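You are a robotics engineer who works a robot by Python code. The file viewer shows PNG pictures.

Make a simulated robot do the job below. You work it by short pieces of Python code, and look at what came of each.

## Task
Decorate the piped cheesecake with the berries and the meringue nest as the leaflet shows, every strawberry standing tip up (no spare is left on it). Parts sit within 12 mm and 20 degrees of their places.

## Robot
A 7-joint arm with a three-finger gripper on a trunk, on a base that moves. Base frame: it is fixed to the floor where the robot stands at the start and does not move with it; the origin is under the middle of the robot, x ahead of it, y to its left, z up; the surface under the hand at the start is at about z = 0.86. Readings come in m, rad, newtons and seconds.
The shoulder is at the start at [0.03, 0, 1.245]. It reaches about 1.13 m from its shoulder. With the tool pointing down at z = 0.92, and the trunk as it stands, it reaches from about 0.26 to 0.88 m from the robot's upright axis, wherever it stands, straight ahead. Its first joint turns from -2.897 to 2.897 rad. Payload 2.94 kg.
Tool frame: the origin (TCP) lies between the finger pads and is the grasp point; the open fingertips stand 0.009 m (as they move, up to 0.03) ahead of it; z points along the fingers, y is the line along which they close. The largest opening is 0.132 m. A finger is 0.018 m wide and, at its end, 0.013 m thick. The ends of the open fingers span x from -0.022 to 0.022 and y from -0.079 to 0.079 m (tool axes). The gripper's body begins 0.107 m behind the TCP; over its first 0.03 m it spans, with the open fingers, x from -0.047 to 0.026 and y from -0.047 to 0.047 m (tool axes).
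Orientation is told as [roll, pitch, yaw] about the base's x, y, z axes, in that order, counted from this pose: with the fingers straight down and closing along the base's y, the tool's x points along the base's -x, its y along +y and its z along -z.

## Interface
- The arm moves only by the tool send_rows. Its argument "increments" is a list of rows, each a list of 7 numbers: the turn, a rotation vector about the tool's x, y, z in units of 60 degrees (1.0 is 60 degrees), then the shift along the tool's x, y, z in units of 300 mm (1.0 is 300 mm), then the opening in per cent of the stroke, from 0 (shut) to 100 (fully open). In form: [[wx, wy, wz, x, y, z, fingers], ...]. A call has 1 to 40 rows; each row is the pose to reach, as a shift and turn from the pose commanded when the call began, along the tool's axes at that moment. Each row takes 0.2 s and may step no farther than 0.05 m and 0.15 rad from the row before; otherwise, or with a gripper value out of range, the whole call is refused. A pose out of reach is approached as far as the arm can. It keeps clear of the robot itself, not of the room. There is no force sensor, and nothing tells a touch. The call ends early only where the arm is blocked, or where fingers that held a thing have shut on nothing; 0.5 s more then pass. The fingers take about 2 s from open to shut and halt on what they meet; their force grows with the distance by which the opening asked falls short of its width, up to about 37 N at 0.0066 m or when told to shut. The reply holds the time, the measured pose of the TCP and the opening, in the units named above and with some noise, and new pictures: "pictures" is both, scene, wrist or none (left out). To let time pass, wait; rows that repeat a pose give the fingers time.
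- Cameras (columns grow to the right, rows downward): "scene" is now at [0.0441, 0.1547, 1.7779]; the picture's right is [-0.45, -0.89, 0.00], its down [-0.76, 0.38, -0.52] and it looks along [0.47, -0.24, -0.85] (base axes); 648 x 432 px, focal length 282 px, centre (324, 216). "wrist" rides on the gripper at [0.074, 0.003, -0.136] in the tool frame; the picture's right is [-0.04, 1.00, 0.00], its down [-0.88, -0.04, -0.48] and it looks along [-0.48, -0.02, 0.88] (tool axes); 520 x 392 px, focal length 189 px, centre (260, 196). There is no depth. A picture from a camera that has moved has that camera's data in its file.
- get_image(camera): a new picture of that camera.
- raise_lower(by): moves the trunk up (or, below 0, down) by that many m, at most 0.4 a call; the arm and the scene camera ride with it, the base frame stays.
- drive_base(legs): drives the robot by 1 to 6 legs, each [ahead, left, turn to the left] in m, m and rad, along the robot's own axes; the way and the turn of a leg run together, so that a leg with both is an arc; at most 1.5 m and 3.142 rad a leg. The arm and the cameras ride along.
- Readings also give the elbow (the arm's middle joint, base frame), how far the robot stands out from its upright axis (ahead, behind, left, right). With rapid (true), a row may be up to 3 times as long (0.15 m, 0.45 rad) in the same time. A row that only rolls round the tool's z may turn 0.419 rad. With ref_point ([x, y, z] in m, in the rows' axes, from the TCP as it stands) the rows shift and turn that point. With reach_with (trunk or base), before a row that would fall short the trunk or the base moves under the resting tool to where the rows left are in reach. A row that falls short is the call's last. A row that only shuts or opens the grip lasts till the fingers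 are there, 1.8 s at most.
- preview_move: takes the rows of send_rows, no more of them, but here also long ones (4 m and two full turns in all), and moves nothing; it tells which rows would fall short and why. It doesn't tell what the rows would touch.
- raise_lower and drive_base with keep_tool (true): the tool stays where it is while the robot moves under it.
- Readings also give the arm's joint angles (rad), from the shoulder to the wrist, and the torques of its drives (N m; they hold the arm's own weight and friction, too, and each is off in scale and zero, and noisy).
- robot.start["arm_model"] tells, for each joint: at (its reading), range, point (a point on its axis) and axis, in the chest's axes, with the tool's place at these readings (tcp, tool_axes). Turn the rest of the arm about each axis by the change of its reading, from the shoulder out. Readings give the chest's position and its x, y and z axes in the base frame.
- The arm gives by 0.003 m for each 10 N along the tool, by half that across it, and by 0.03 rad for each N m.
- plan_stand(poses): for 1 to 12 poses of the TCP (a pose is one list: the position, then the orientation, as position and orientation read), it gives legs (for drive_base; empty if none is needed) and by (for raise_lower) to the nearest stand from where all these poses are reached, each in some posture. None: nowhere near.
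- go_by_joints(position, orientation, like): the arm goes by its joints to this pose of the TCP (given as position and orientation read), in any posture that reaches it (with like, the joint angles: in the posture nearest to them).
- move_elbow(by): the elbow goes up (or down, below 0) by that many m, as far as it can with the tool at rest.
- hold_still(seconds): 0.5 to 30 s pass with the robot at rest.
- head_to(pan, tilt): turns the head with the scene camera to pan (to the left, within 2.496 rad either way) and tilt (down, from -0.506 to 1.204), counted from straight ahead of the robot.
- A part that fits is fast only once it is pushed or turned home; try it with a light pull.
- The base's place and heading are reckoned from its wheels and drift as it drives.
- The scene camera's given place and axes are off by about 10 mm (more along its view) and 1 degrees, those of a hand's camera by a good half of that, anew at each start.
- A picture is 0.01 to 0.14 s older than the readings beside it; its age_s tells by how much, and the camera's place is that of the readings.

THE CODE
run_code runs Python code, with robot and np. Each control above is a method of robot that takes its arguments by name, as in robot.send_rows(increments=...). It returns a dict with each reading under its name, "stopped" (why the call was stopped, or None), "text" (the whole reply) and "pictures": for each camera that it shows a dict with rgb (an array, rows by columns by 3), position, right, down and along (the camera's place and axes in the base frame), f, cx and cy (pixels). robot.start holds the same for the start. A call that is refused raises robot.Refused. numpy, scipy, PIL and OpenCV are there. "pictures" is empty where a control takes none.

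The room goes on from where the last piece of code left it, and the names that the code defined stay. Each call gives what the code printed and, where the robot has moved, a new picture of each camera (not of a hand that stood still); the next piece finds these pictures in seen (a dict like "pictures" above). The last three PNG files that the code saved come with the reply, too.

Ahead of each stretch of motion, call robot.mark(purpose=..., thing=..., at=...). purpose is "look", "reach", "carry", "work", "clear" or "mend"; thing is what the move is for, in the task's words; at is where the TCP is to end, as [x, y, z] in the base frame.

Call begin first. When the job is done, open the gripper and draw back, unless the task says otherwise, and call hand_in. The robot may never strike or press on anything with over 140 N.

Request:
begin()

```text
The code runs in /workdir/runs/start0.
clock: 0.0
position: [0.4386, -0.214, 1.117]
orientation: [0.0, 0.002, 0.001]
opening: 0.132
joint angles: [0.485, -0.007, 0.466, 1.897, 0.002, 0.784, -0.485]
joint torques: [-0.29, -19.37, -17.55, -11.46, -0.17, -0.03, 0.15]
elbow: [0.1463, -0.064, 1.6518]
trunk travel left (down, up): [-0.309, 0.231]
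robot x, y, heading: [0.0016, -0.0022, -0.004]
stands out: [0.503, 0.27, 0.272, 0.301]
chest position: [0.0041, -0.001, 1.2452]
chest axes: [[1.0, 0.0, -0.0032], [0.0, 1.0, 0.0005], [0.0032, -0.0005, 1.0]]
head pan, tilt: [-0.466, 1.018]
at 0 s; pictures: scene, wrist
```

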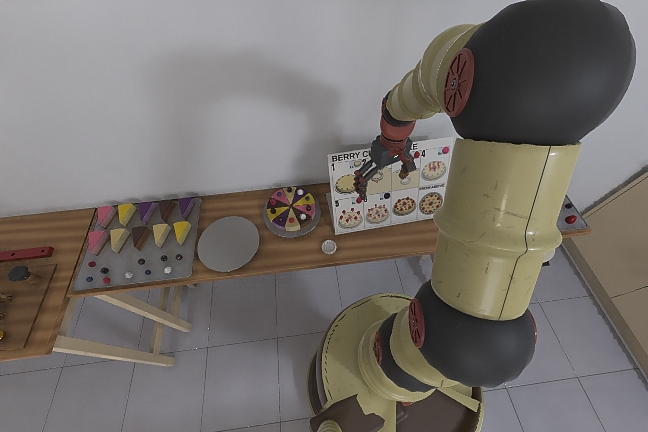

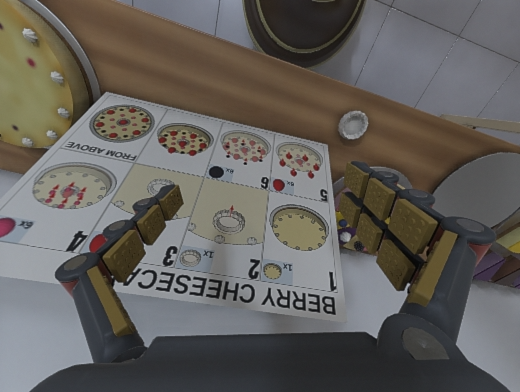

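```python
from PIL import Image
import cv2
s=robot.start
print({k:v for k,v in s.items() if k not in('pictures','text')})
for k,p in s['pictures'].items():
    print(k,{a:b for a,b in p.items() if a!='rgb'})
def save(img,name,sc=1,box=None):
    im=Image.fromarray(img)
    if box: im=im.crop(box)
    im=im.resize((int(im.width*sc),int(im.height*sc)),Image.LANCZOS); im.save(name)
save(s['pictures']['scene']['rgb'],'a.png',5,(300,120,600,280))
save(s['pictures']['wrist']['rgb'][::-1,::-1].copy(),'b.png',3)
```

```text
{'stopped': None, 'clock': 0.0, 'position': [0.4386, -0.214, 1.117], 'orientation': [0.0, 0.002, 0.001], 'opening': 0.132, 'joint angles': [0.485, -0.007, 0.466, 1.897, 0.002, 0.784, -0.485], 'joint torques': [-0.29, -19.37, -17.55, -11.46, -0.17, -0.03, 0.15], 'elbow': [0.1463, -0.064, 1.6518], 'trunk travel left (down, up)': [-0.309, 0.231], 'robot x, y, heading': [0.0016, -0.0022, -0.004], 'stands out': [0.503, 0.27, 0.272, 0.301], 'chest position': [0.0041, -0.001, 1.2452], 'chest axes': [[1.0, 0.0, -0.0032], [0.0, 1.0, 0.0005], [0.0032, -0.0005, 1.0]], 'head pan, tilt': [-0.466, 1.018], 'arm_model': {'at': [0.48468, -0.00681, 0.46548, 1.89682, 0.0014, 0.784, -0.48573], 'range': [[-2.86234, 2.86234], [-1.46608, 2.05949], [-0.45379, 1.65806], [0.03491, 2.56563], [-2.86234, 2.86234], [-2.00713, 2.00713], [-3.00197, 3.00197]], 'point': [[0.0266, 0.0005, -0.1768], [0.026, 0.0006, 0.0012], [0.024, 0.0014, 0.2247], [0.1439, -0.062, 0.4072], [0.2528, -0.1193, 0.3437], [0.4292, -0.2119, 0.1459], [0.4296, -0.2119, 0.0759]], 'axis': [[0.0032, -0.0005, -1.0], [0.4659, 0.8848, 0.0011], [0.4659, 0.8848, 0.0011], [0.4659, 0.8848, 0.0011], [0.6283, -0.33, -0.7045], [0.4667, 0.8844, 0.002], [0.0054, -0.0006, -1.0]], 'slides': [False, False, False, False, False, False, False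], 'tcp': [0.4307, -0.212, -0.1221], 'tool_axes': [[-1.0, -0.0001, -0.0054], [-0.0001, 1.0, -0.0006], [0.0054, -0.0006, -1.0]]}}
scene {'position': array([0.0441, 0.1547, 1.7779]), 'right': array([-0.4496, -0.8932,  0.001 ]), 'down': array([-0.7617,  0.3828, -0.5228]), 'along': array([ 0.4666, -0.2358, -0.8525]), 'f': 282.0, 'cx': 324.0, 'cy': 216.0, 'age_s': 0.114}
wrist {'position': array([ 0.3634, -0.2099,  1.2549]), 'right': array([4.290e-02, 9.991e-01, 6.000e-04]), 'down': array([ 0.8794, -0.038 ,  0.4746]), 'along': array([ 0.4741, -0.0198, -0.8802]), 'f': 188.9, 'cx': 260.0, 'cy': 196.0, 'age_s': 0.101}
at 0 s; pictures: a.png, b.png
```

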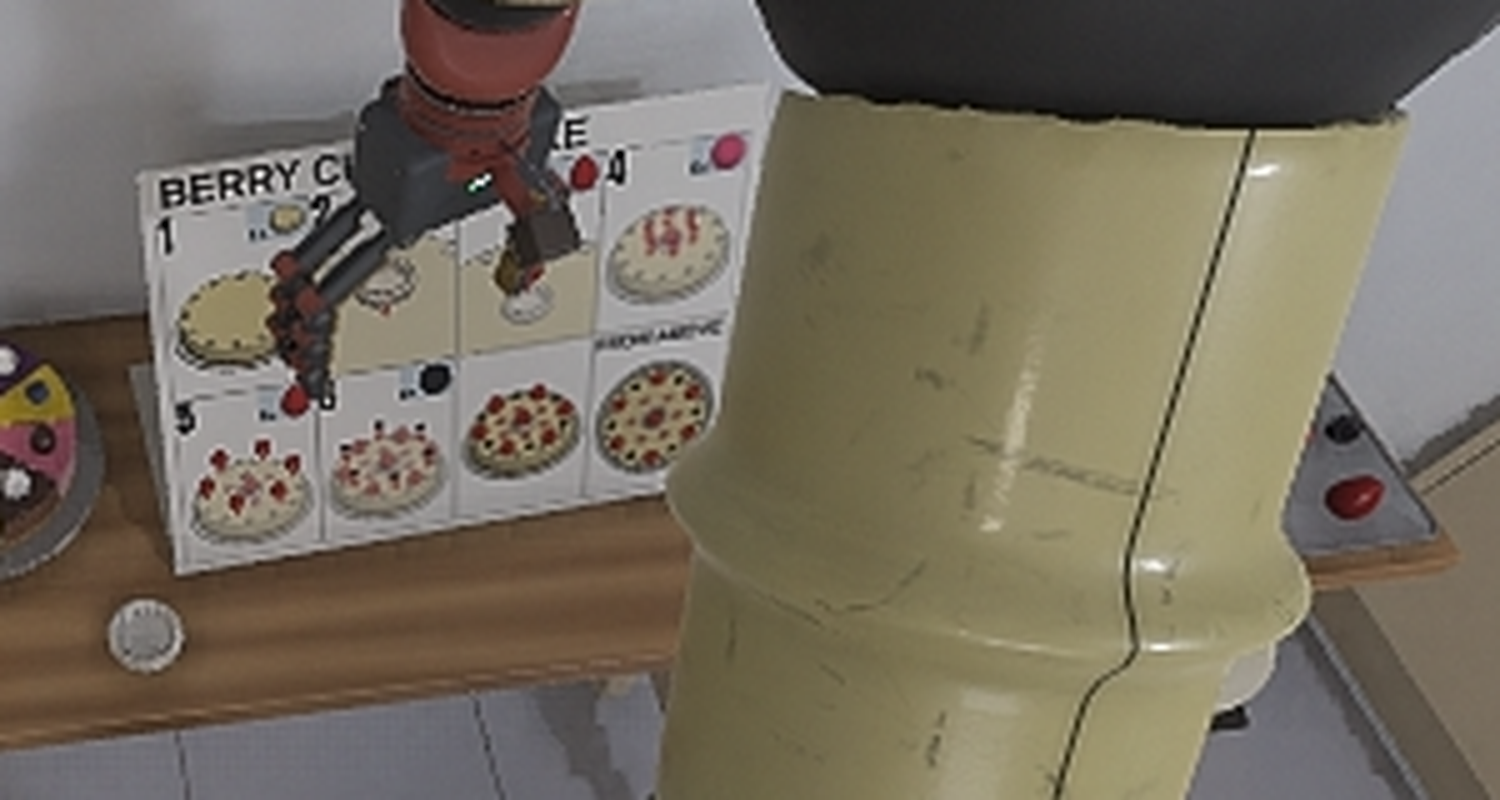

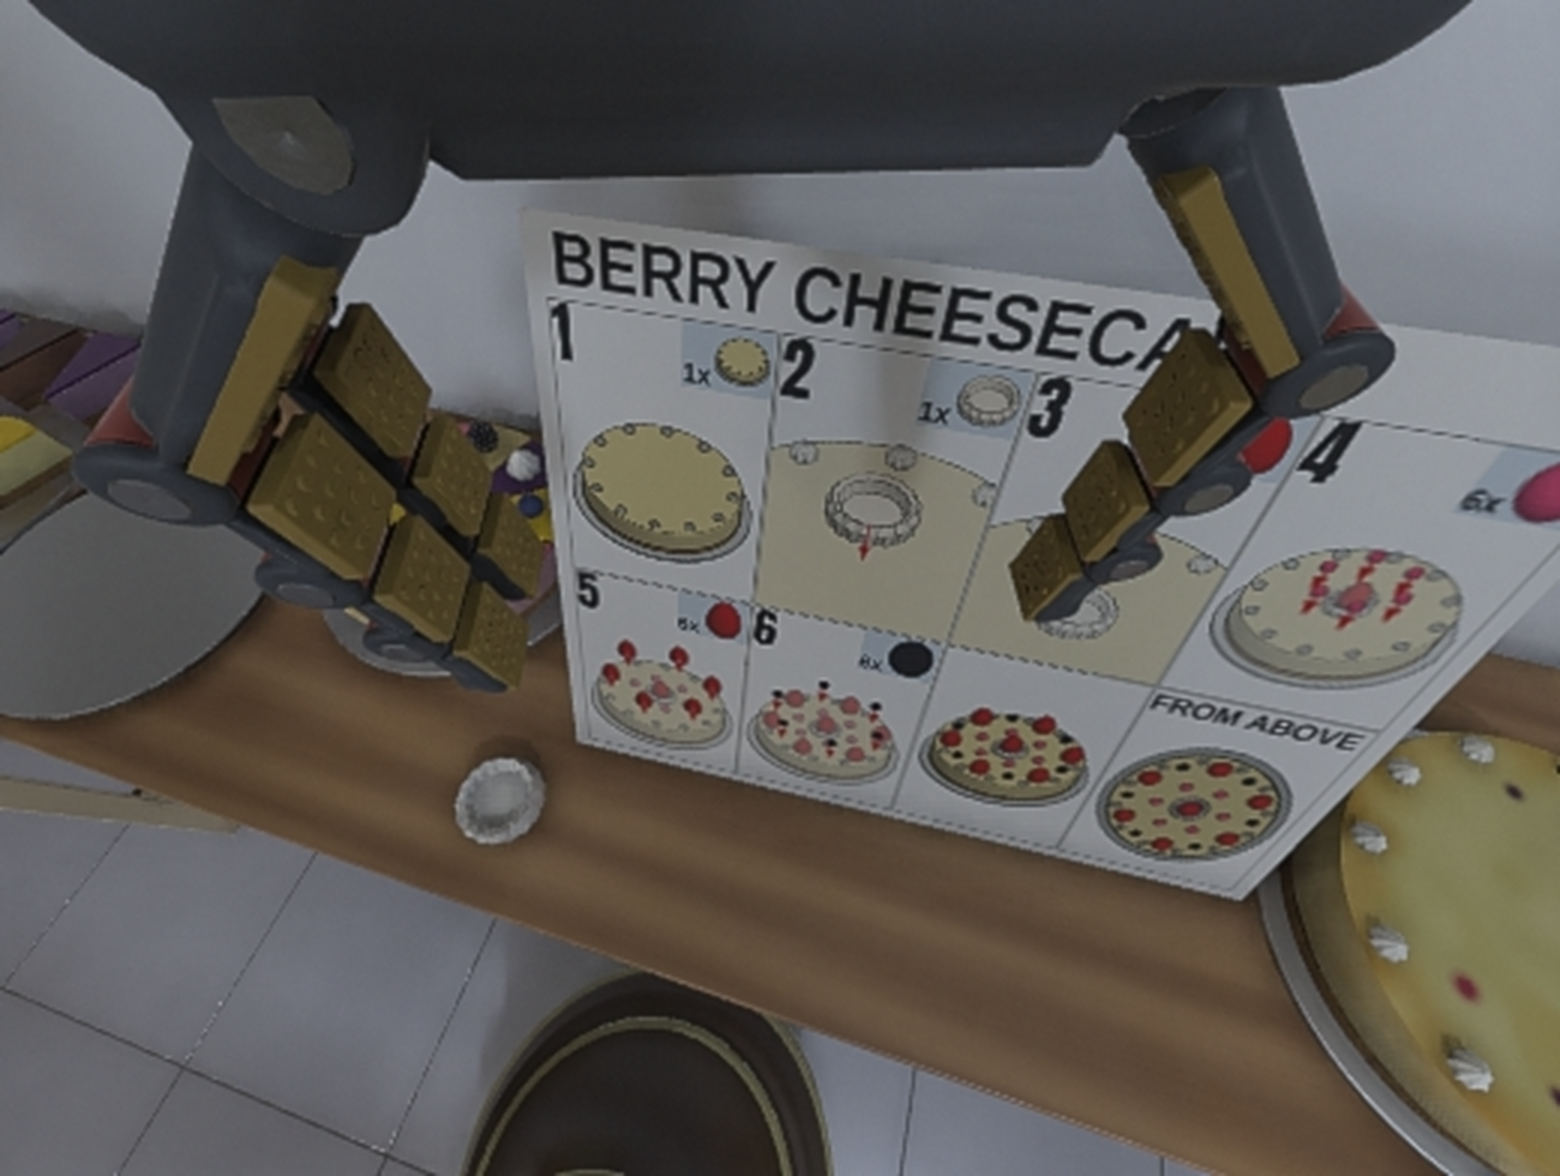

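```python
np.set_printoptions(precision=4,suppress=True)
def ray(p,u,v):
    d=np.array(p['along'])+np.array(p['right'])*(u-p['cx'])/p['f']+np.array(p['down'])*(v-p['cy'])/p['f']
    return np.array(p['position']),d/np.linalg.norm(d)
def bp(p,u,v,z):
    o,d=ray(p,u,v); return o+d*(z-o[2])/d[2]
def proj(p,X):
    d=np.array(X)-np.array(p['position'])
    a=d@np.array(p['along'])
    return np.stack([p['cx']+p['f']*(d@np.array(p['right']))/a,p['cy']+p['f']*(d@np.array(p['down']))/a],-1)
def tri(obs):
    A=np.zeros((3,3));b=np.zeros(3)
    for p,u,v in obs:
        o,d=ray(p,u,v);M=np.eye(3)-np.outer(d,d);A+=M;b+=M@o
    X=np.linalg.solve(A,b)
    return X,[proj(p,X)-[u,v] for p,u,v in obs]
S0=s['pictures']['scene'];W0=s['pictures']['wrist']
print('nest',tri([(S0,329,247),(W0,353,125)]))
for n,a,b in [('leafBL',(335.4,234.8),(327.5,144)),('leafTL',(327.5,154.5),(346,322))]:
    print(n,tri([(S0,*a),(W0,*b)]))
for n,uv in dict(edgeL=(70,296),edgeM=(300,270),edgeM2=(430,254),cornerR=(591,231),backM=(300,185),backL=(100,208),straw=(571,219),trayc=(587,227)).items():
    print(n,bp(S0,*uv,0.86))
for n,uv in dict(edge1=(519,144),edge2=(140,2),leafBR=(106,92),plate=(97,90),plate2=(40,2)).items():
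    print(n,bp(W0,*uv,0.86))
for uv in [(29,35),(56,77),(63,113),(51,134),(27,142)]:
    print(bp(W0,*uv,0.92))
```

```text
nest (array([ 0.4139, -0.0471,  0.8947]), [array([-1.1988, -1.2181]), array([-0.9487, -3.2133])])
leafBL (array([ 0.4454, -0.0889,  0.8962]), [array([-1.1291, -1.2458]), array([-0.8907, -3.095 ])])
leafTL (array([ 0.5818, -0.1282,  1.1426]), [array([-0.1148,  0.5461]), array([-0.4653,  1.6164])])
edgeL [0.6447 0.7753 0.86  ]
edgeM [0.39   0.0714 0.86  ]
edgeM2 [ 0.2381 -0.3626  0.86  ]
cornerR [ 0.0445 -0.9529  0.86  ]
backM [ 0.7236 -0.0783  0.86  ]
backL [0.9695 0.6614 0.86  ]
straw [ 0.1134 -0.9312  0.86  ]
trayc [ 0.0626 -0.9547  0.86  ]
edge1 [0.4771 0.322  0.86  ]
edge2 [ 0.2317 -0.3876  0.86  ]
leafBR [ 0.3478 -0.4912  0.86  ]
plate [ 0.344  -0.5062  0.86  ]
plate2 [ 0.2252 -0.5402  0.86  ]
[ 0.278  -0.5249  0.92  ]
[ 0.3276 -0.515   0.92  ]
[ 0.3766 -0.5312  0.92  ]
[ 0.408  -0.5694  0.92  ]
[ 0.4193 -0.6188  0.92  ]
at 0 s; pictures: none, as the robot has not moved
```

```python
def grab(cam,n=6):
    ims=[];ps=[]
    for i in range(n):
        r=robot.get_image(camera=cam);p=r['pictures'][cam];ims.append(p['rgb'].astype(float));ps.append(p)
    q=dict(ps[-1]);q['rgb']=np.clip(np.mean(ims,0)+.5,0,255).astype(np.uint8)
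    for k in('position','right','down','along'): q[k]=np.mean([p[k] for p in ps],0)
    q['r']={k:v for k,v in r.items() if k!='pictures'}
    return q
W0=grab('wrist',10);S0=grab('scene',10)
print(W0['r']);print({a:b for a,b in W0.items() if a not in('rgb','r')})
save(W0['rgb'][::-1,::-1].copy(),'a.png',7,(290,130,520,310))
save(W0['rgb'][::-1,::-1].copy(),'b.png',7,(170,90,400,280))
save(S0['rgb'],'c.png',2.5)
```

```text
{'stopped': None, 'text': 'taken', 'taken': ''}
{'position': array([ 0.3634, -0.2099,  1.2549]), 'right': array([0.0429, 0.9991, 0.0006]), 'down': array([ 0.8794, -0.038 ,  0.4746]), 'along': array([ 0.4741, -0.0198, -0.8802]), 'f': 188.9, 'cx': 260.0, 'cy': 196.0, 'age_s': 0.101}
at 0 s; pictures: a.png, b.png, c.png
```

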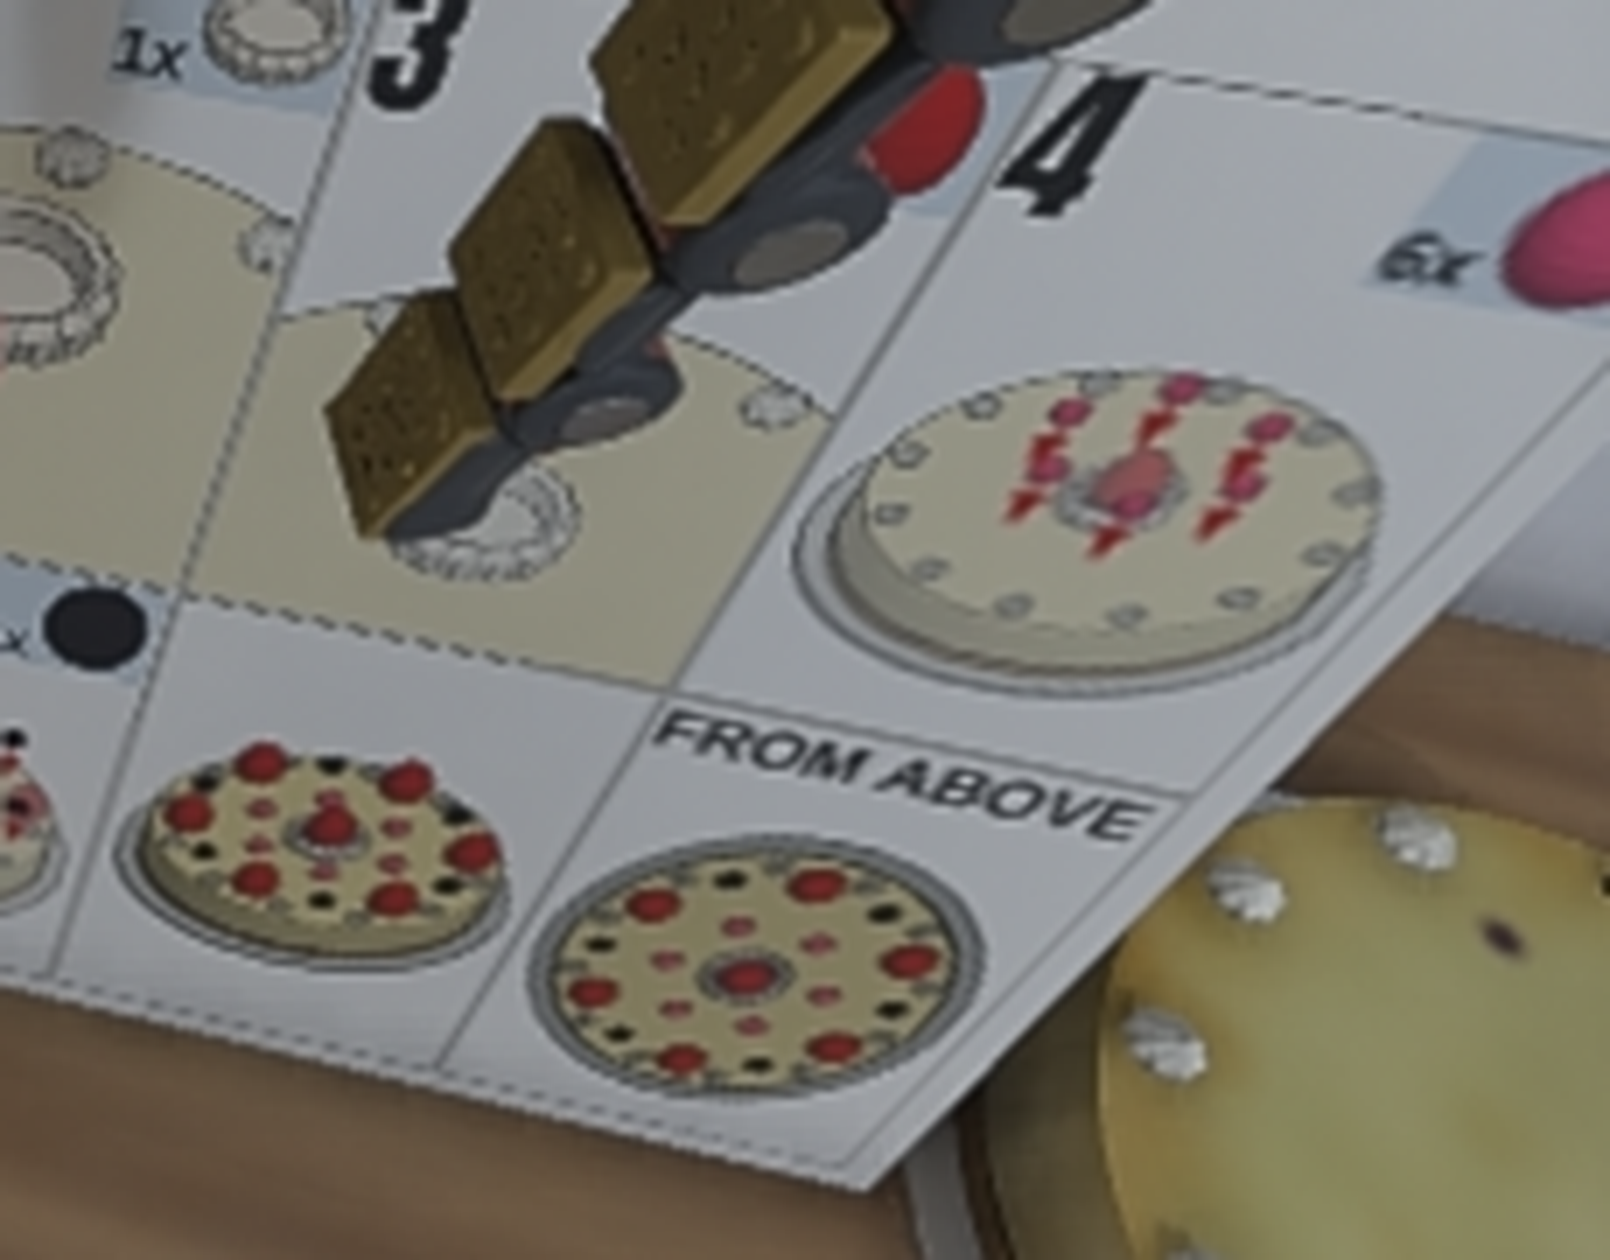

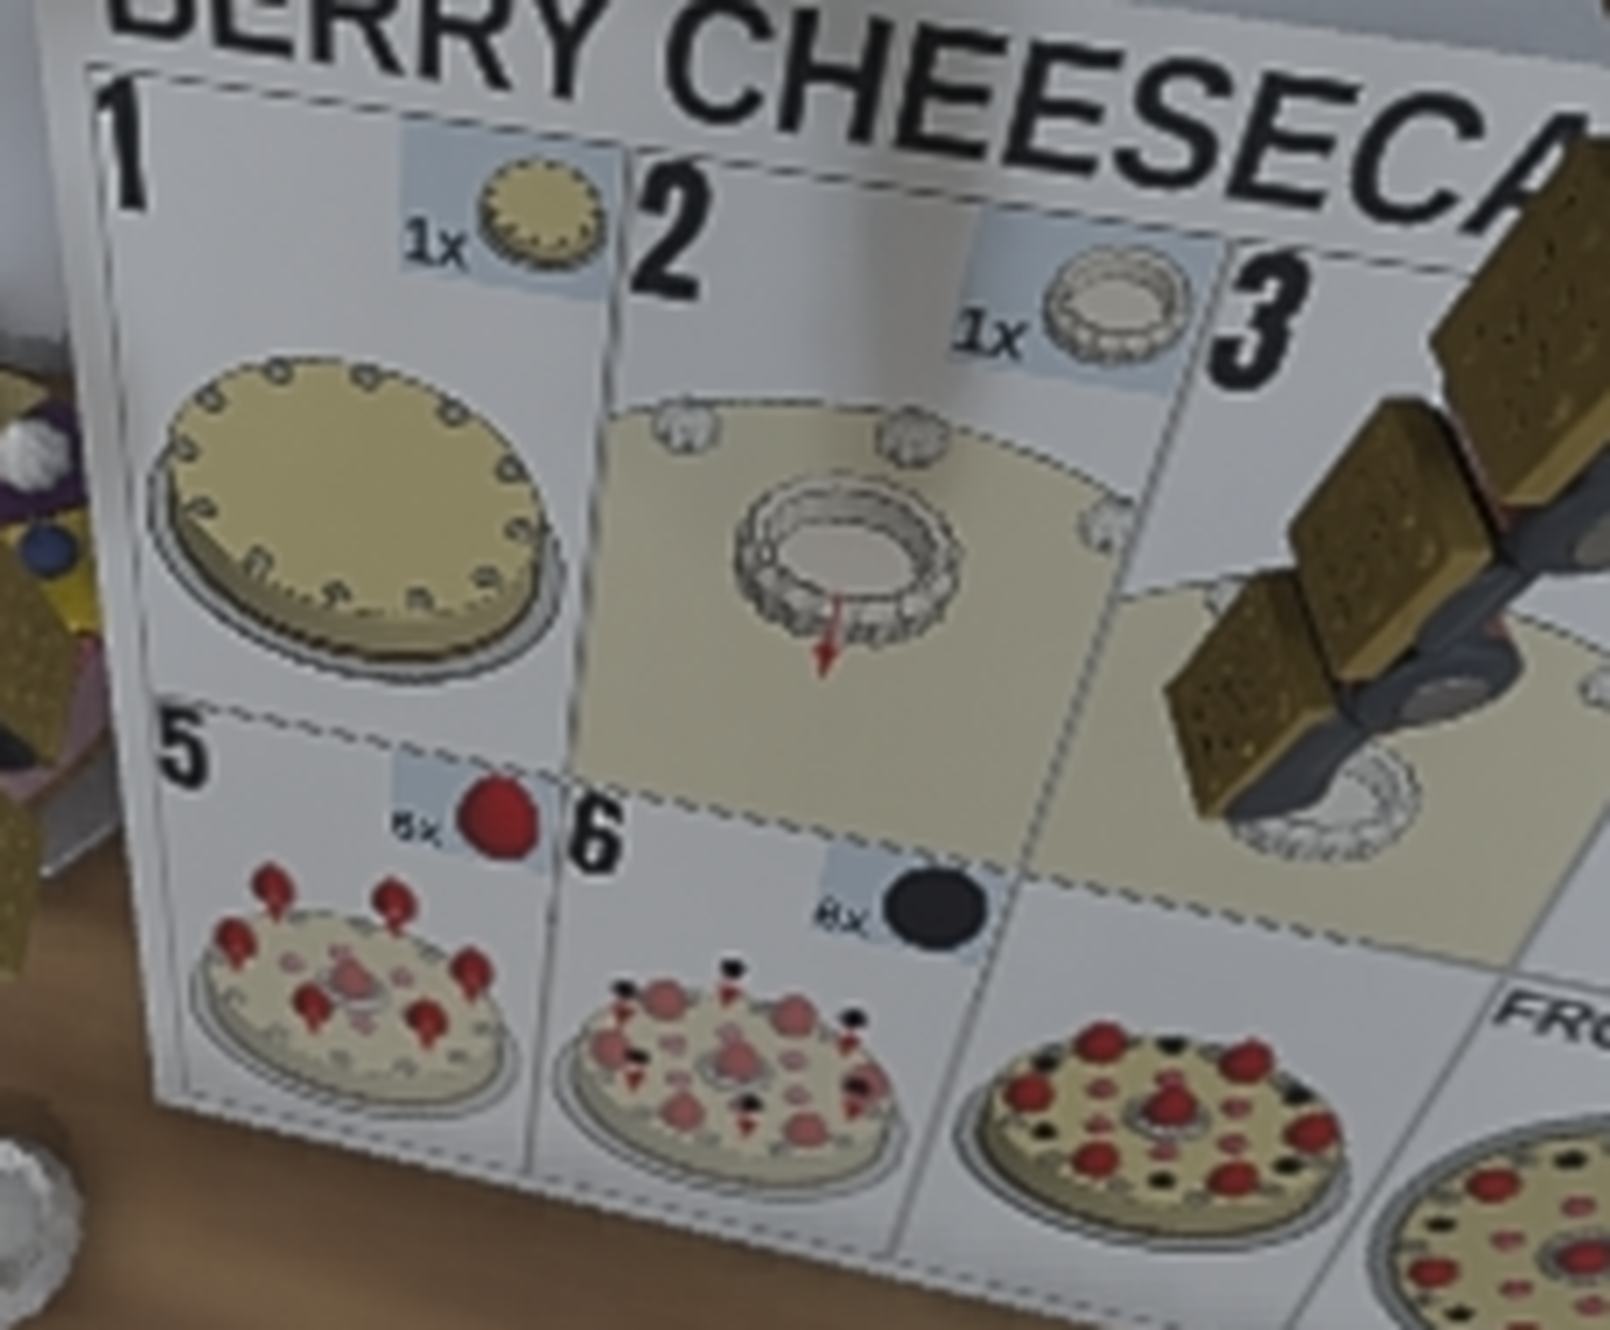

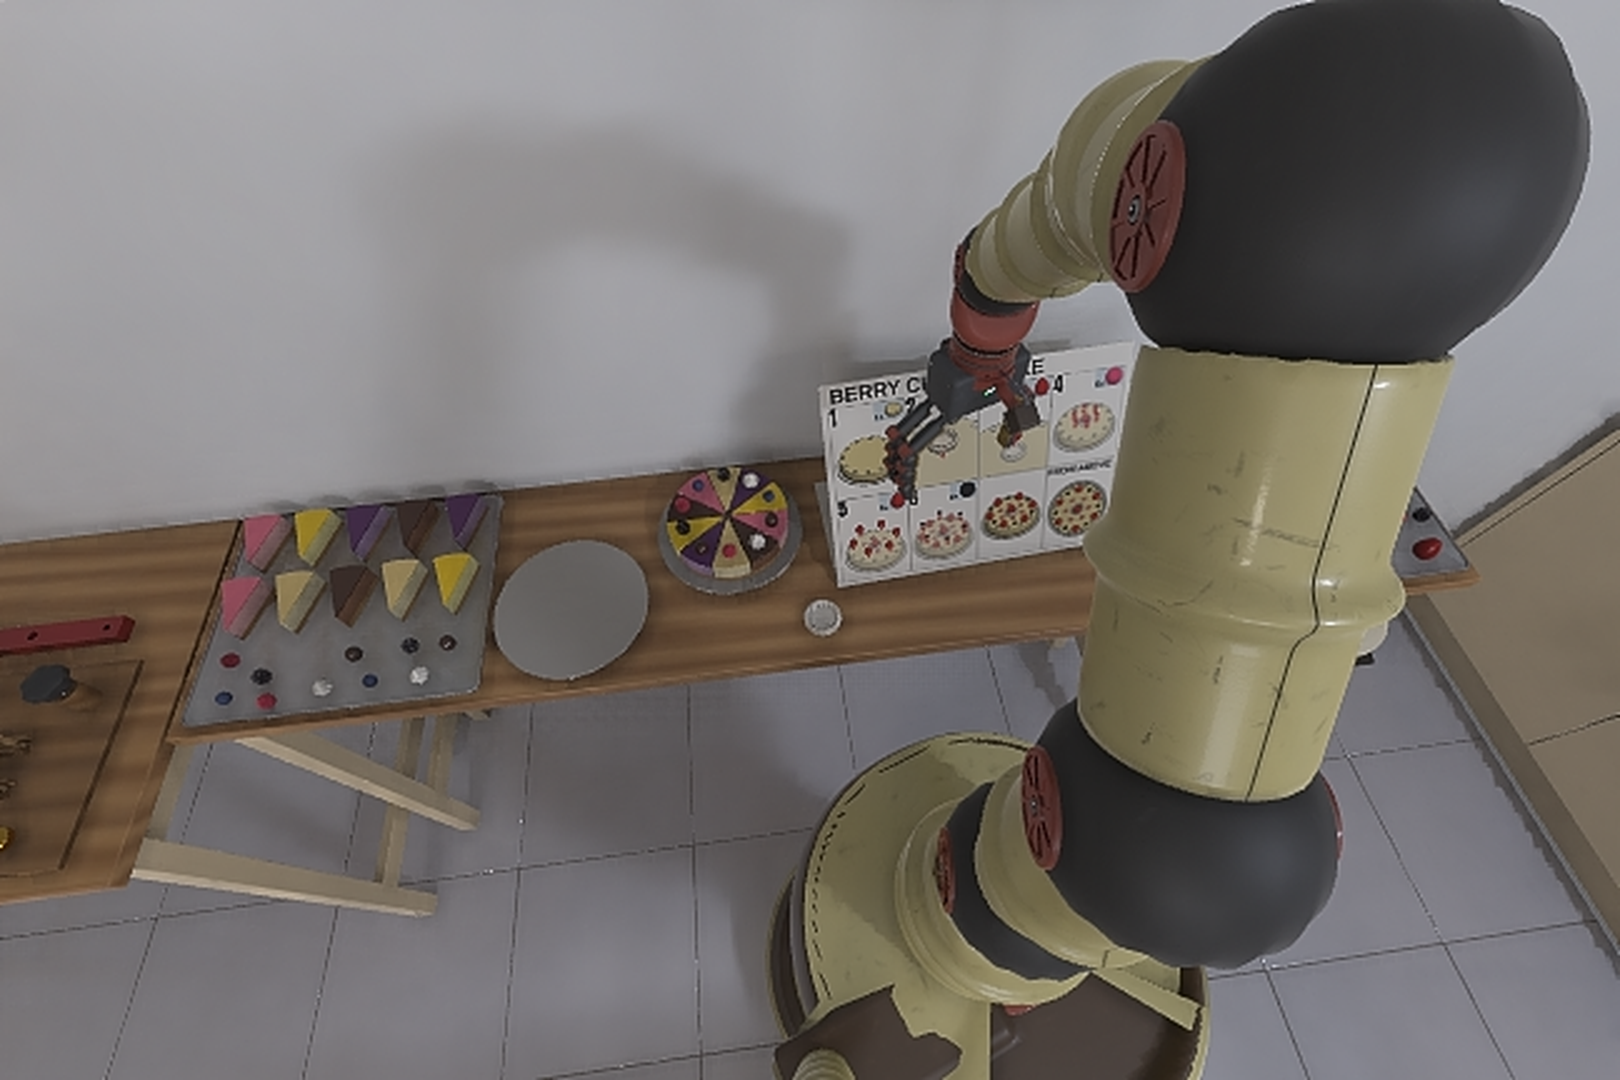

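```python
def unflip(x,y,x0,y0,sc): # coords in enlarged flipped crop -> original pixel
    return 519-(x0+(x+.5)/sc-.5),391-(y0+(y+.5)/sc-.5)
c=[unflip(*q,290,130,7) for q in [(667,690),(1193,795),(845,1165),(437,1070)]]
print(c)
# leaflet plane from its corners
BL=bp(W0,327.3,144.3,0.862);BR=bp(W0,*unflip(868,1192,290,130,7),0.862)
ex=(BR-BL)/np.linalg.norm(BR-BL);print(BL,BR,np.linalg.norm(BR-BL))
o,d=ray(W0,346,322);tt=((BL-o)@ex)/(d@ex);TL=o+tt*d;print(TL,np.linalg.norm(TL-BL))
ey=(TL-BL)/np.linalg.norm(TL-BL)
def rect(p,O,ex,ey,w,h,res):
    xs=np.arange(0,w,res);ys=np.arange(h,0,-res)
    G=O+xs[None,:,None]*ex+ys[:,None,None]*ey
    uv=proj(p,G).astype(np.float32)
    return cv2.remap(p['rgb'],uv[...,0],uv[...,1],cv2.INTER_CUBIC)
save(rect(W0,BL,ex,ey,0.43,0.31,0.0003),'a.png')
save(rect(W0,BL+ex*0.30,ex,ey,0.12,0.13,0.00012),'b.png')
print(bp(S0,565,245,0),bp(S0,640,385,0),bp(S0,546,264,0),bp(S0,424,258,0))
```

```text
[(134.1428571428571, 162.85714285714286), (59.0, 147.85714285714286), (108.71428571428572, 95.0), (167.0, 108.57142857142856)]
[ 0.4602 -0.0751  0.862 ] [ 0.3465 -0.4902  0.862 ] 0.4304006766170004
[ 0.6104 -0.1162  1.1261] 0.3066017460734808
[ 0.052  -1.7299  0.    ] [-0.7095 -1.3829  0.    ] [ 0.012  -1.4968  0.    ] [ 0.4144 -0.7926  0.    ]
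at 0 s; pictures: a.png, b.png
```

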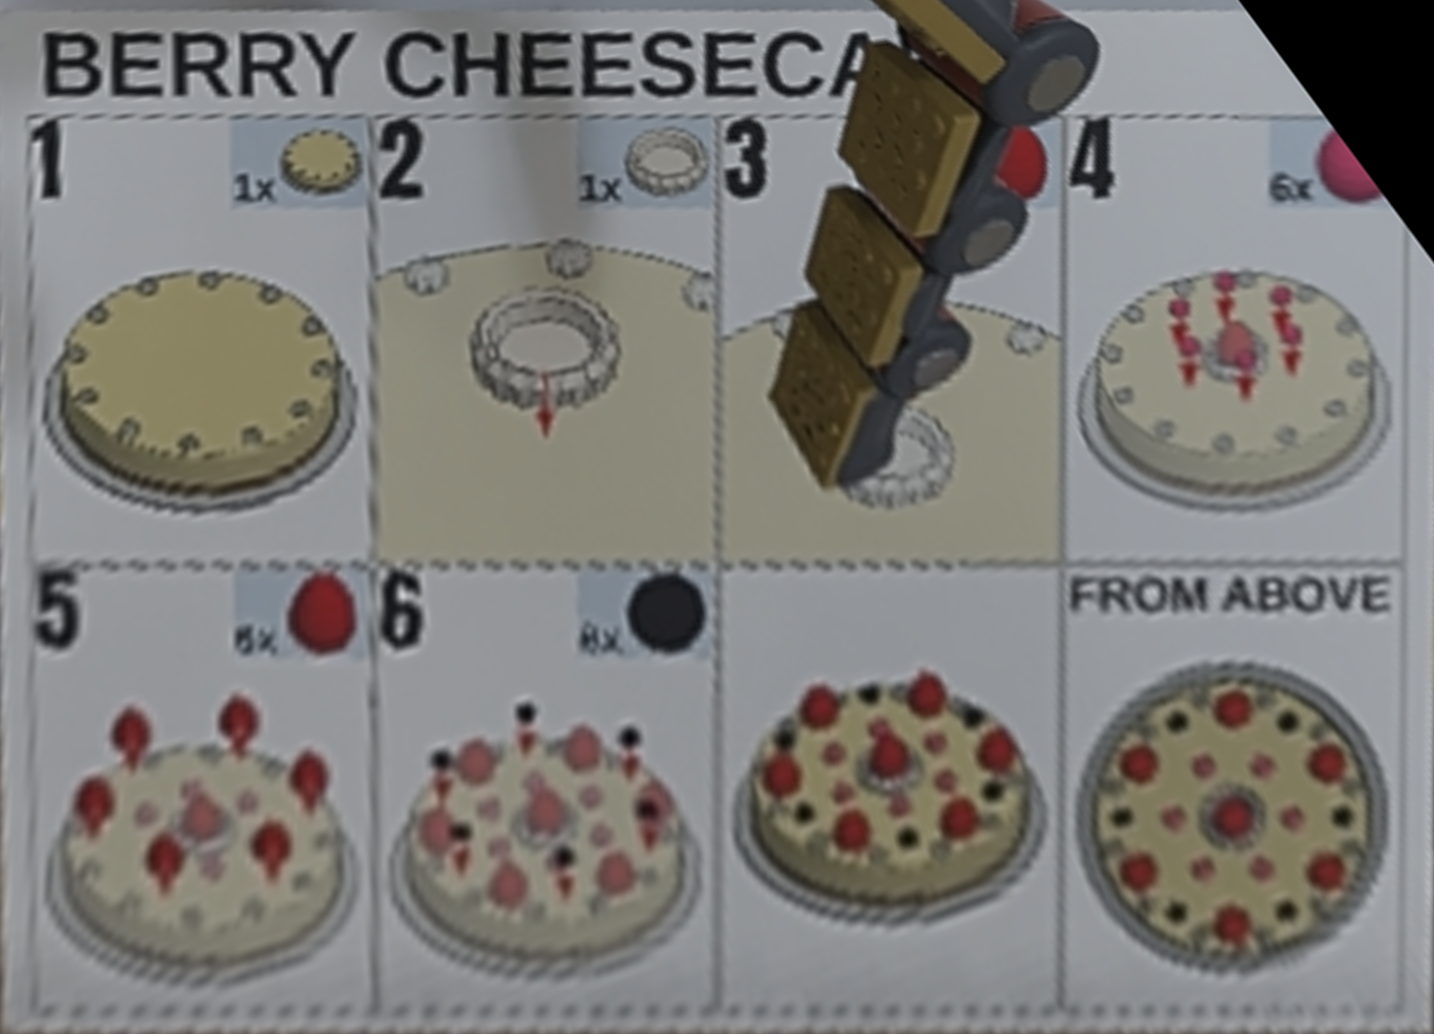

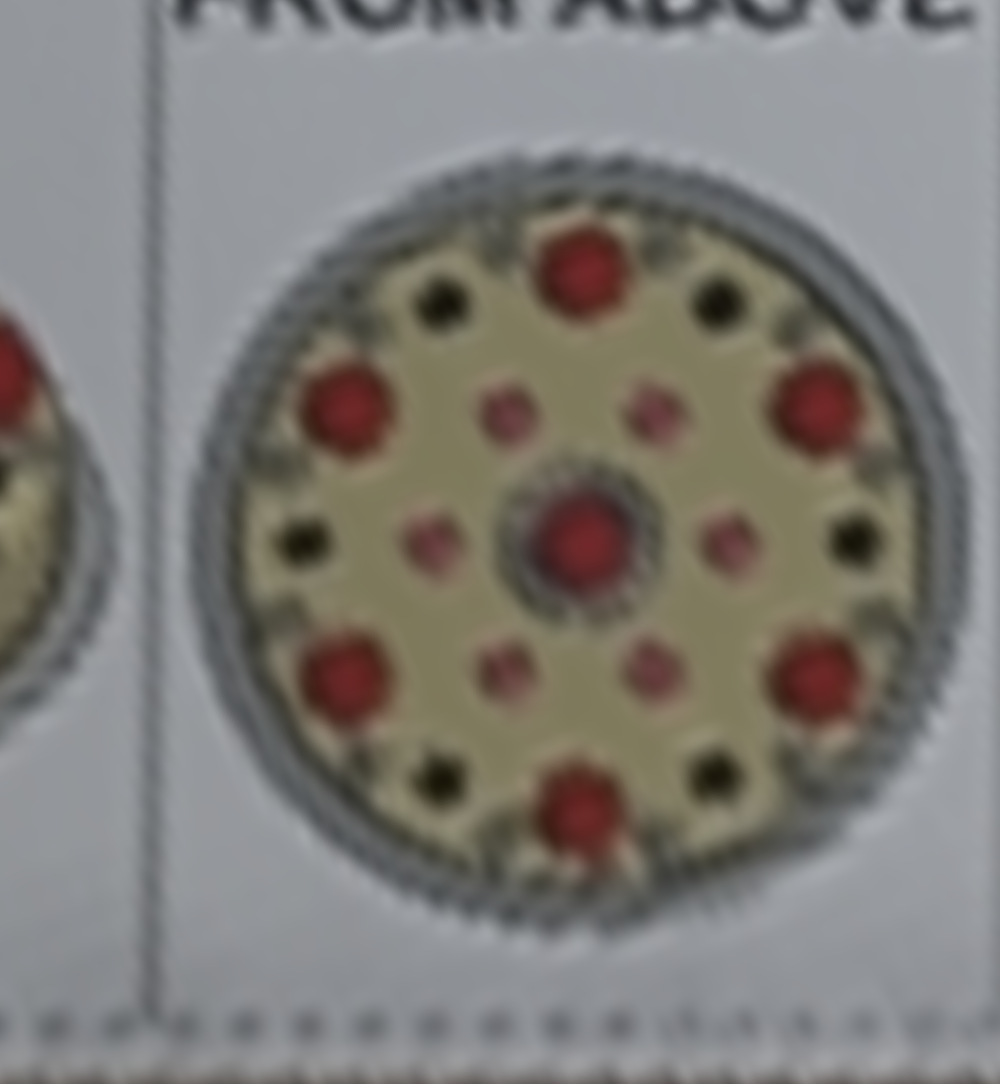

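```python
from scipy.spatial.transform import Rotation as Rot, Slerp
R0=np.diag([-1.,1,-1])
def Rrpy(r,p,y): return Rot.from_euler('xyz',[r,p,y]).as_matrix()@R0
def rpy(R): return Rot.from_matrix(R@R0.T).as_euler('xyz')
cmd=dict(p=np.array(s['position']),R=Rrpy(*s['orientation']),g=0.132)
last=s
def mkrows(poses):
    rows=[]
    for p,R,g in poses:
        w=Rot.from_matrix(cmd['R'].T@R).as_rotvec()/np.radians(60)
        d=cmd['R'].T@(p-cmd['p'])/0.3
        rows.append([*map(float,w),*map(float,d),float(np.clip(g/0.132*100,0,100))])
    return rows
def plan(wps,vmax=0.042,wmax=0.13,acc=0.014,blend=0.03,vend=0.004):
    # wps: list of (p,R,g); None keeps the former value. Rounded corners, eased ends.
    P=[cmd['p']];Rs=[cmd['R']];G=[cmd['g']]
    for p,R,g in wps:
        P.append(P[-1] if p is None else np.array(p,float));Rs.append(Rs[-1] if R is None else R);G.append(G[-1] if g is None else g)
    P=np.array(P);rr=Rot.from_matrix(Rs)
    L=[max(np.linalg.norm(P[i+1]-P[i]),(rr[i].inv()*rr[i+1]).magnitude()*vmax/wmax,1e-4) for i in range(len(P)-1)]
    S=np.r_[0,np.cumsum(L)];sl=Slerp(S,rr)
    lin=lambda x:np.array([np.interp(x,S,P[:,k]) for k in range(3)])
    def pos(x):
        for i in range(1,len(P)-1):
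            b=min(blend,L[i-1]/2,L[i]/2)
            if abs(x-S[i])<b:
                t=(x-S[i]+b)/(2*b);return (1-t)**2*lin(S[i]-b)+2*t*(1-t)*P[i]+t*t*lin(S[i]+b)
        return lin(x)
    for n in range(1,200):
        k=np.arange(n);v=np.minimum(vmax,np.minimum(acc*(k+.7),vend+acc*0.75*(n-1-k)))
        if v.sum()>=S[-1]:break
    xs=np.minimum(np.cumsum(v)*S[-1]/v.sum(),S[-1])
    return [(pos(x),sl(x).as_matrix(),G[min(max(np.searchsorted(S,x-1e-9),1),len(G)-1)]) for x in xs]
def send(poses,**kw):
    global last
    while poses:
        part,poses=poses[:40],poses[40:]
        r=robot.send_rows(increments=mkrows(part),**kw);last=r
        if r['stopped']:
            print('STOPPED',r['text']);cmd.update(p=np.array(r['position']),R=Rrpy(*r['orientation']),g=part[-1][2]);raise RuntimeError('stopped')
        cmd.update(p=part[-1][0],R=part[-1][1],g=part[-1][2])
    print('t',r['clock'],'pos',r['position'],'err mm',np.round((np.array(r['position'])-cmd['p'])*1000,1),'rpy',r['orientation'],'open',r['opening'])
    return r
def move(wps,**kw): return send(plan(wps,**kw))
def grip(g,n=1): return send([(cmd['p'],cmd['R'],g)]*n)
def snap(cam='wrist'):
    p=dict(robot.get_image(camera=cam)['pictures'][cam]);p['r']={k:v for k,v in last.items() if k not in('pictures','text')};return p
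W0['r']={k:v for k,v in s.items() if k not in('pictures','text')}
n0=bp(W0,353,125,0.872);print(n0)
tgt=[n0[0],n0[1],0.975]
robot.mark(purpose='reach',thing='meringue nest',at=[float(n0[0]),float(n0[1]),0.89])
r=move([(tgt,Rrpy(0,0,-0.28),0.085)])
print(r['text'])
W1=snap();S1=snap('scene')
save(W1['rgb'],'a.png',3);save(S1['rgb'],'b.png',4,(280,110,648,300))
```

```text
[ 0.423  -0.0339  0.872 ]
t 2.9 pos [0.4206, -0.0329, 0.978] err mm [-2.4  1.   3. ] rpy [-0.002, 0.0, -0.278] open 0.0844
clock: 2.9
position: [0.4206, -0.0329, 0.978]
orientation: [-0.002, 0.0, -0.278]
opening: 0.0844
joint angles: [0.084, 0.044, 0.668, 2.025, -0.002, 0.401, 0.195]
joint torques: [-0.23, -19.14, -16.17, -7.35, -0.17, -0.25, 0.11]
elbow: [0.2151, -0.0166, 1.6093]
joints allow a turn about the tool's z of: [2.793, -3.142]
trunk travel left (down, up): [-0.309, 0.231]
robot x, y, heading: [0.0016, -0.0022, -0.004]
stands out: [0.475, 0.27, 0.274, 0.27]
chest position: [0.0048, 0.0006, 1.2451]
chest axes: [[1.0, 0.0, -0.0034], [0.0, 1.0, -0.0007], [0.0034, 0.0007, 1.0]]
head pan, tilt: [-0.466, 1.018]
at 3 s; pictures: scene, wrist, a.png, b.png
```

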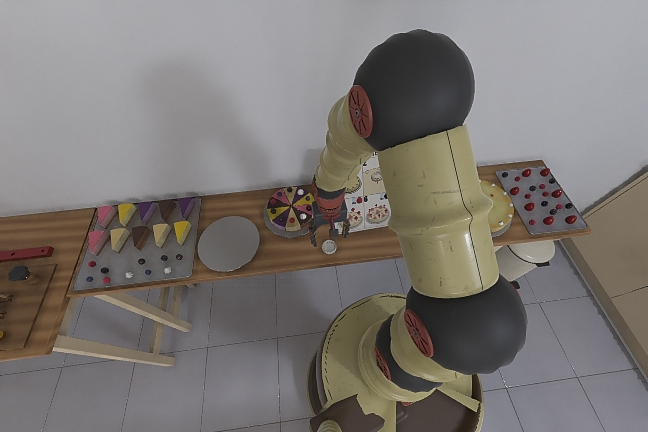

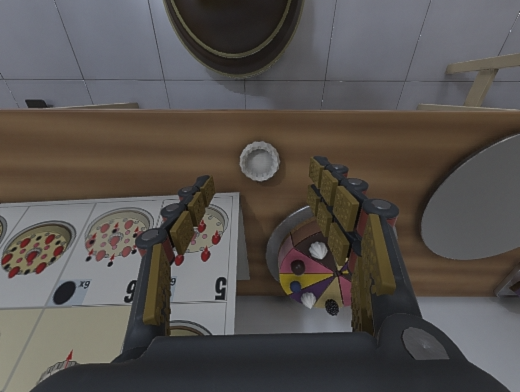

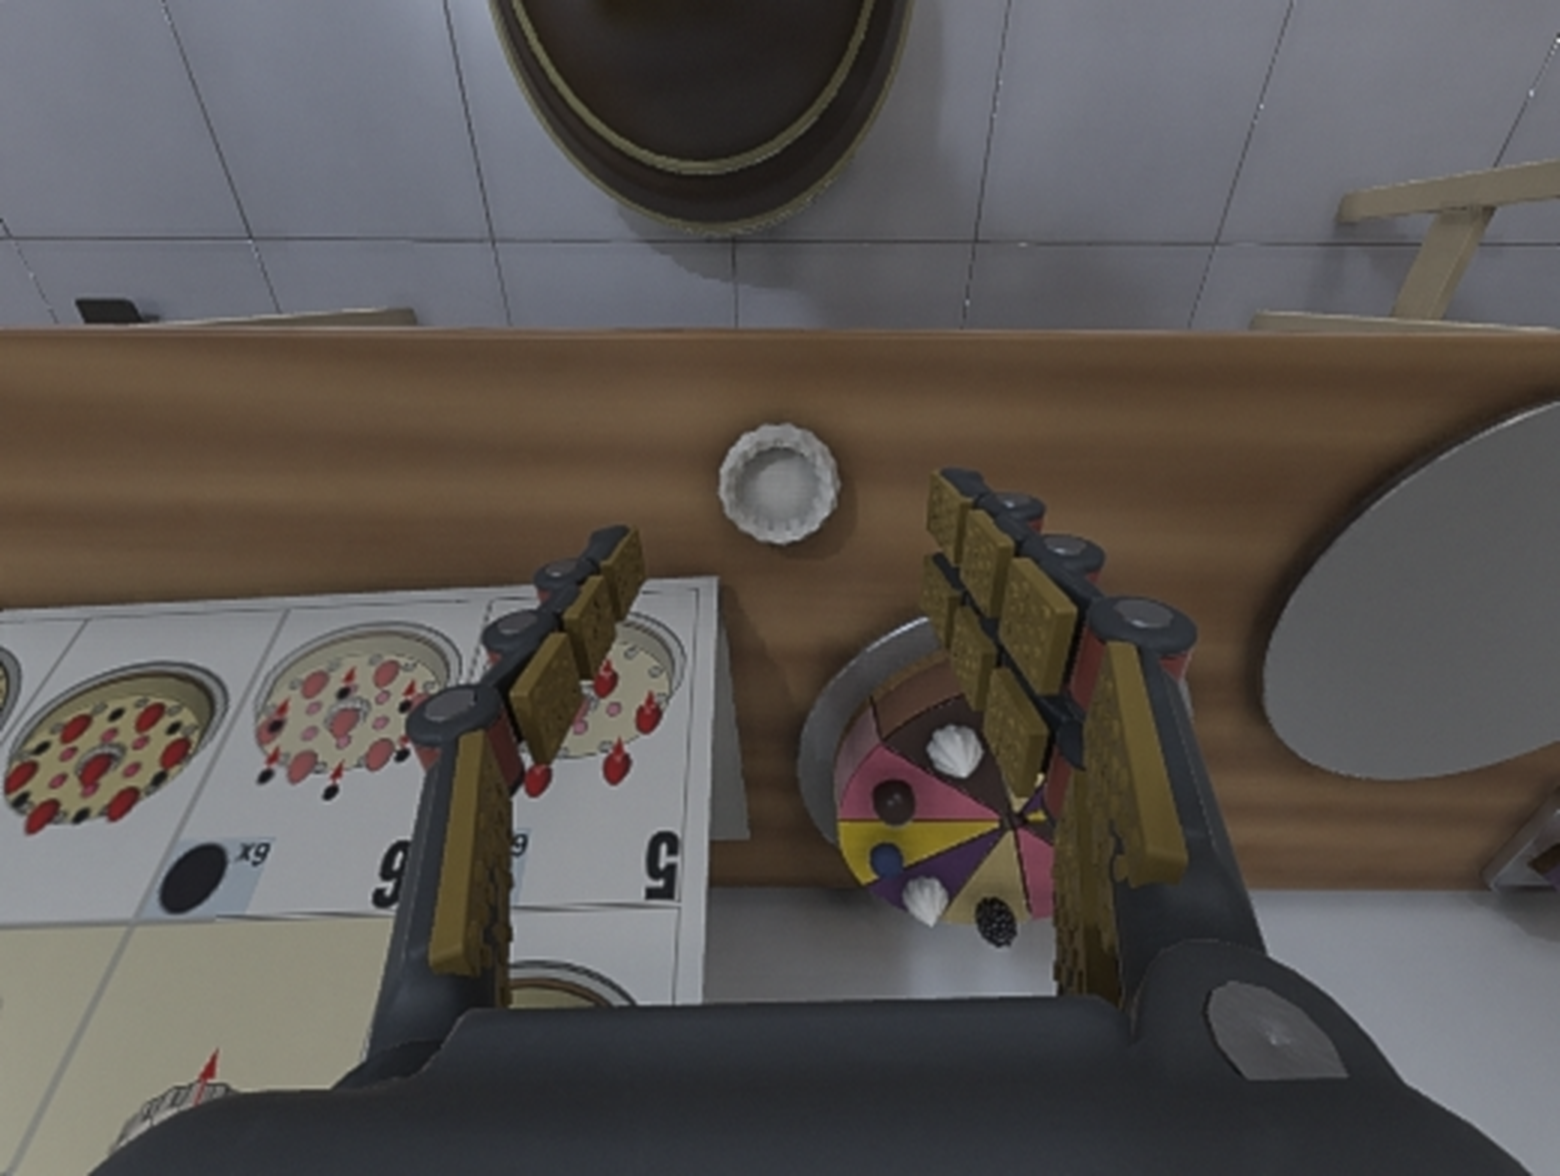

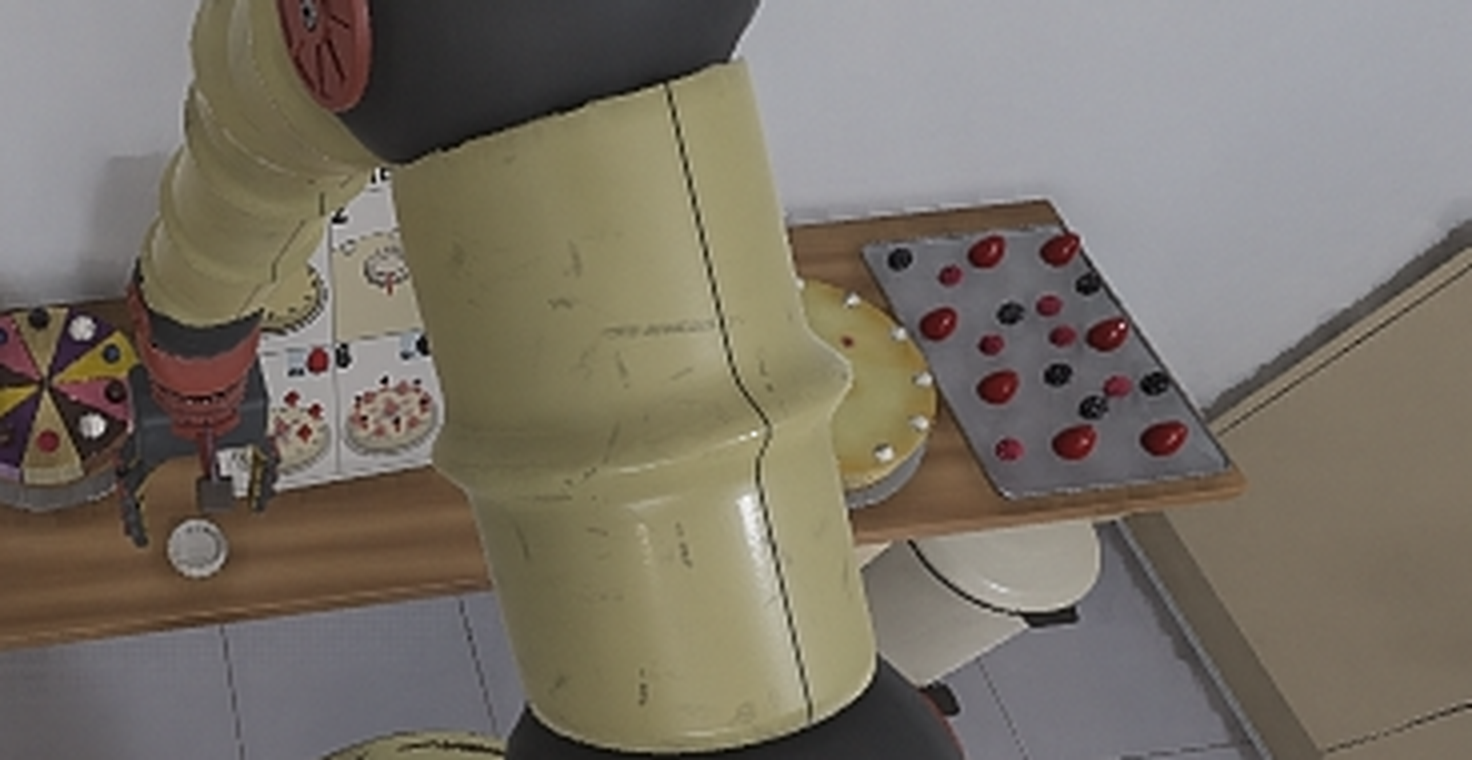

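```python
from PIL import ImageDraw
def zoom(p,name,box,sc,step=10,pts=None,gain=1.0,gamma=1.0):
    a=np.clip(255*(p['rgb']/255.)**gamma*gain,0,255).astype(np.uint8)
    im=Image.fromarray(a).crop(box);im=im.resize((im.width*sc,im.height*sc),Image.BICUBIC);d=ImageDraw.Draw(im)
    X=lambda u:(u-box[0]+.5)*sc;Y=lambda v:(v-box[1]+.5)*sc
    if step:
        us=range(-(-box[0]//step)*step,box[2],step);vs=range(-(-box[1]//step)*step,box[3],step)
        for u in us:d.text((X(u)-8,0),str(u),fill='cyan')
        for v in vs:d.text((0,Y(v)-5),str(v),fill='cyan')
        for u in us:
            for v in vs:d.ellipse([X(u)-1,Y(v)-1,X(u)+1,Y(v)+1],fill='cyan')
    if pts is not None:
        for u,v in np.reshape(pts,(-1,2)):d.ellipse([X(u)-1.5,Y(v)-1.5,X(u)+1.5,Y(v)+1.5],fill='lime')
    if name: im.save(name)
    return im
def tile(ims,name,nc=None):
    nc=nc or len(ims);w=max(i.width for i in ims);h=max(i.height for i in ims)
    T=Image.new('RGB',(w*nc,h*(-(-len(ims)//nc))))
    for k,i in enumerate(ims):T.paste(i,(k%nc*w,k//nc*h))
    T.save(name)
def camtool(p):
    r=p['r'];R=Rrpy(*r['orientation']);return R.T@(p['position']-r['position']),R.T@np.stack([p['right'],p['down'],p['along']],1)
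for p in(W0,W1):print(*camtool(p))
def tipspts(g,z): return np.array([[x,-g/2,z] for x in(.009,-.009)]+[[x,g/2,z] for x in(.022,.004,-.004,-.022)])
def tw(p,X): return np.array(p['r']['position'])+np.array(X)@Rrpy(*p['r']['orientation']).T
tile([zoom(W0,None,b,7,pts=proj(W0,tw(W0,tipspts(.132,.009))),gamma=.7) for b in[(90,170,200,300),(335,150,445,300)]],'a.png')
tile([zoom(W1,None,b,9,pts=proj(W1,tw(W1,tipspts(.0844,.024))),gamma=.7) for b in[(150,150,230,270),(295,150,375,270)]],'b.png')
print('nest',tri([(W0,353,125),(W1,259.5,161)]))
print('leafBL',tri([(W0,327.3,144.3),(W1,239,191.8)]))
```

```text
[ 0.0755  0.0042 -0.1377] [[-0.0439 -0.8784 -0.4758]
 [ 0.9991 -0.0389 -0.0203]
 [-0.0007 -0.4764  0.8793]]
[ 0.0748  0.0045 -0.1369] [[-0.0454 -0.8788 -0.4751]
 [ 0.999  -0.0402 -0.021 ]
 [-0.0006 -0.4755  0.8797]]
nest (array([ 0.4235, -0.0338,  0.8721]), [array([0.0621, 0.2728]), array([-0.2135, -0.345 ])])
leafBL (array([ 0.4589, -0.0773,  0.8692]), [array([0.0851, 0.2511]), array([-0.2102, -0.3076])])
at 3 s; pictures: a.png, b.png
```

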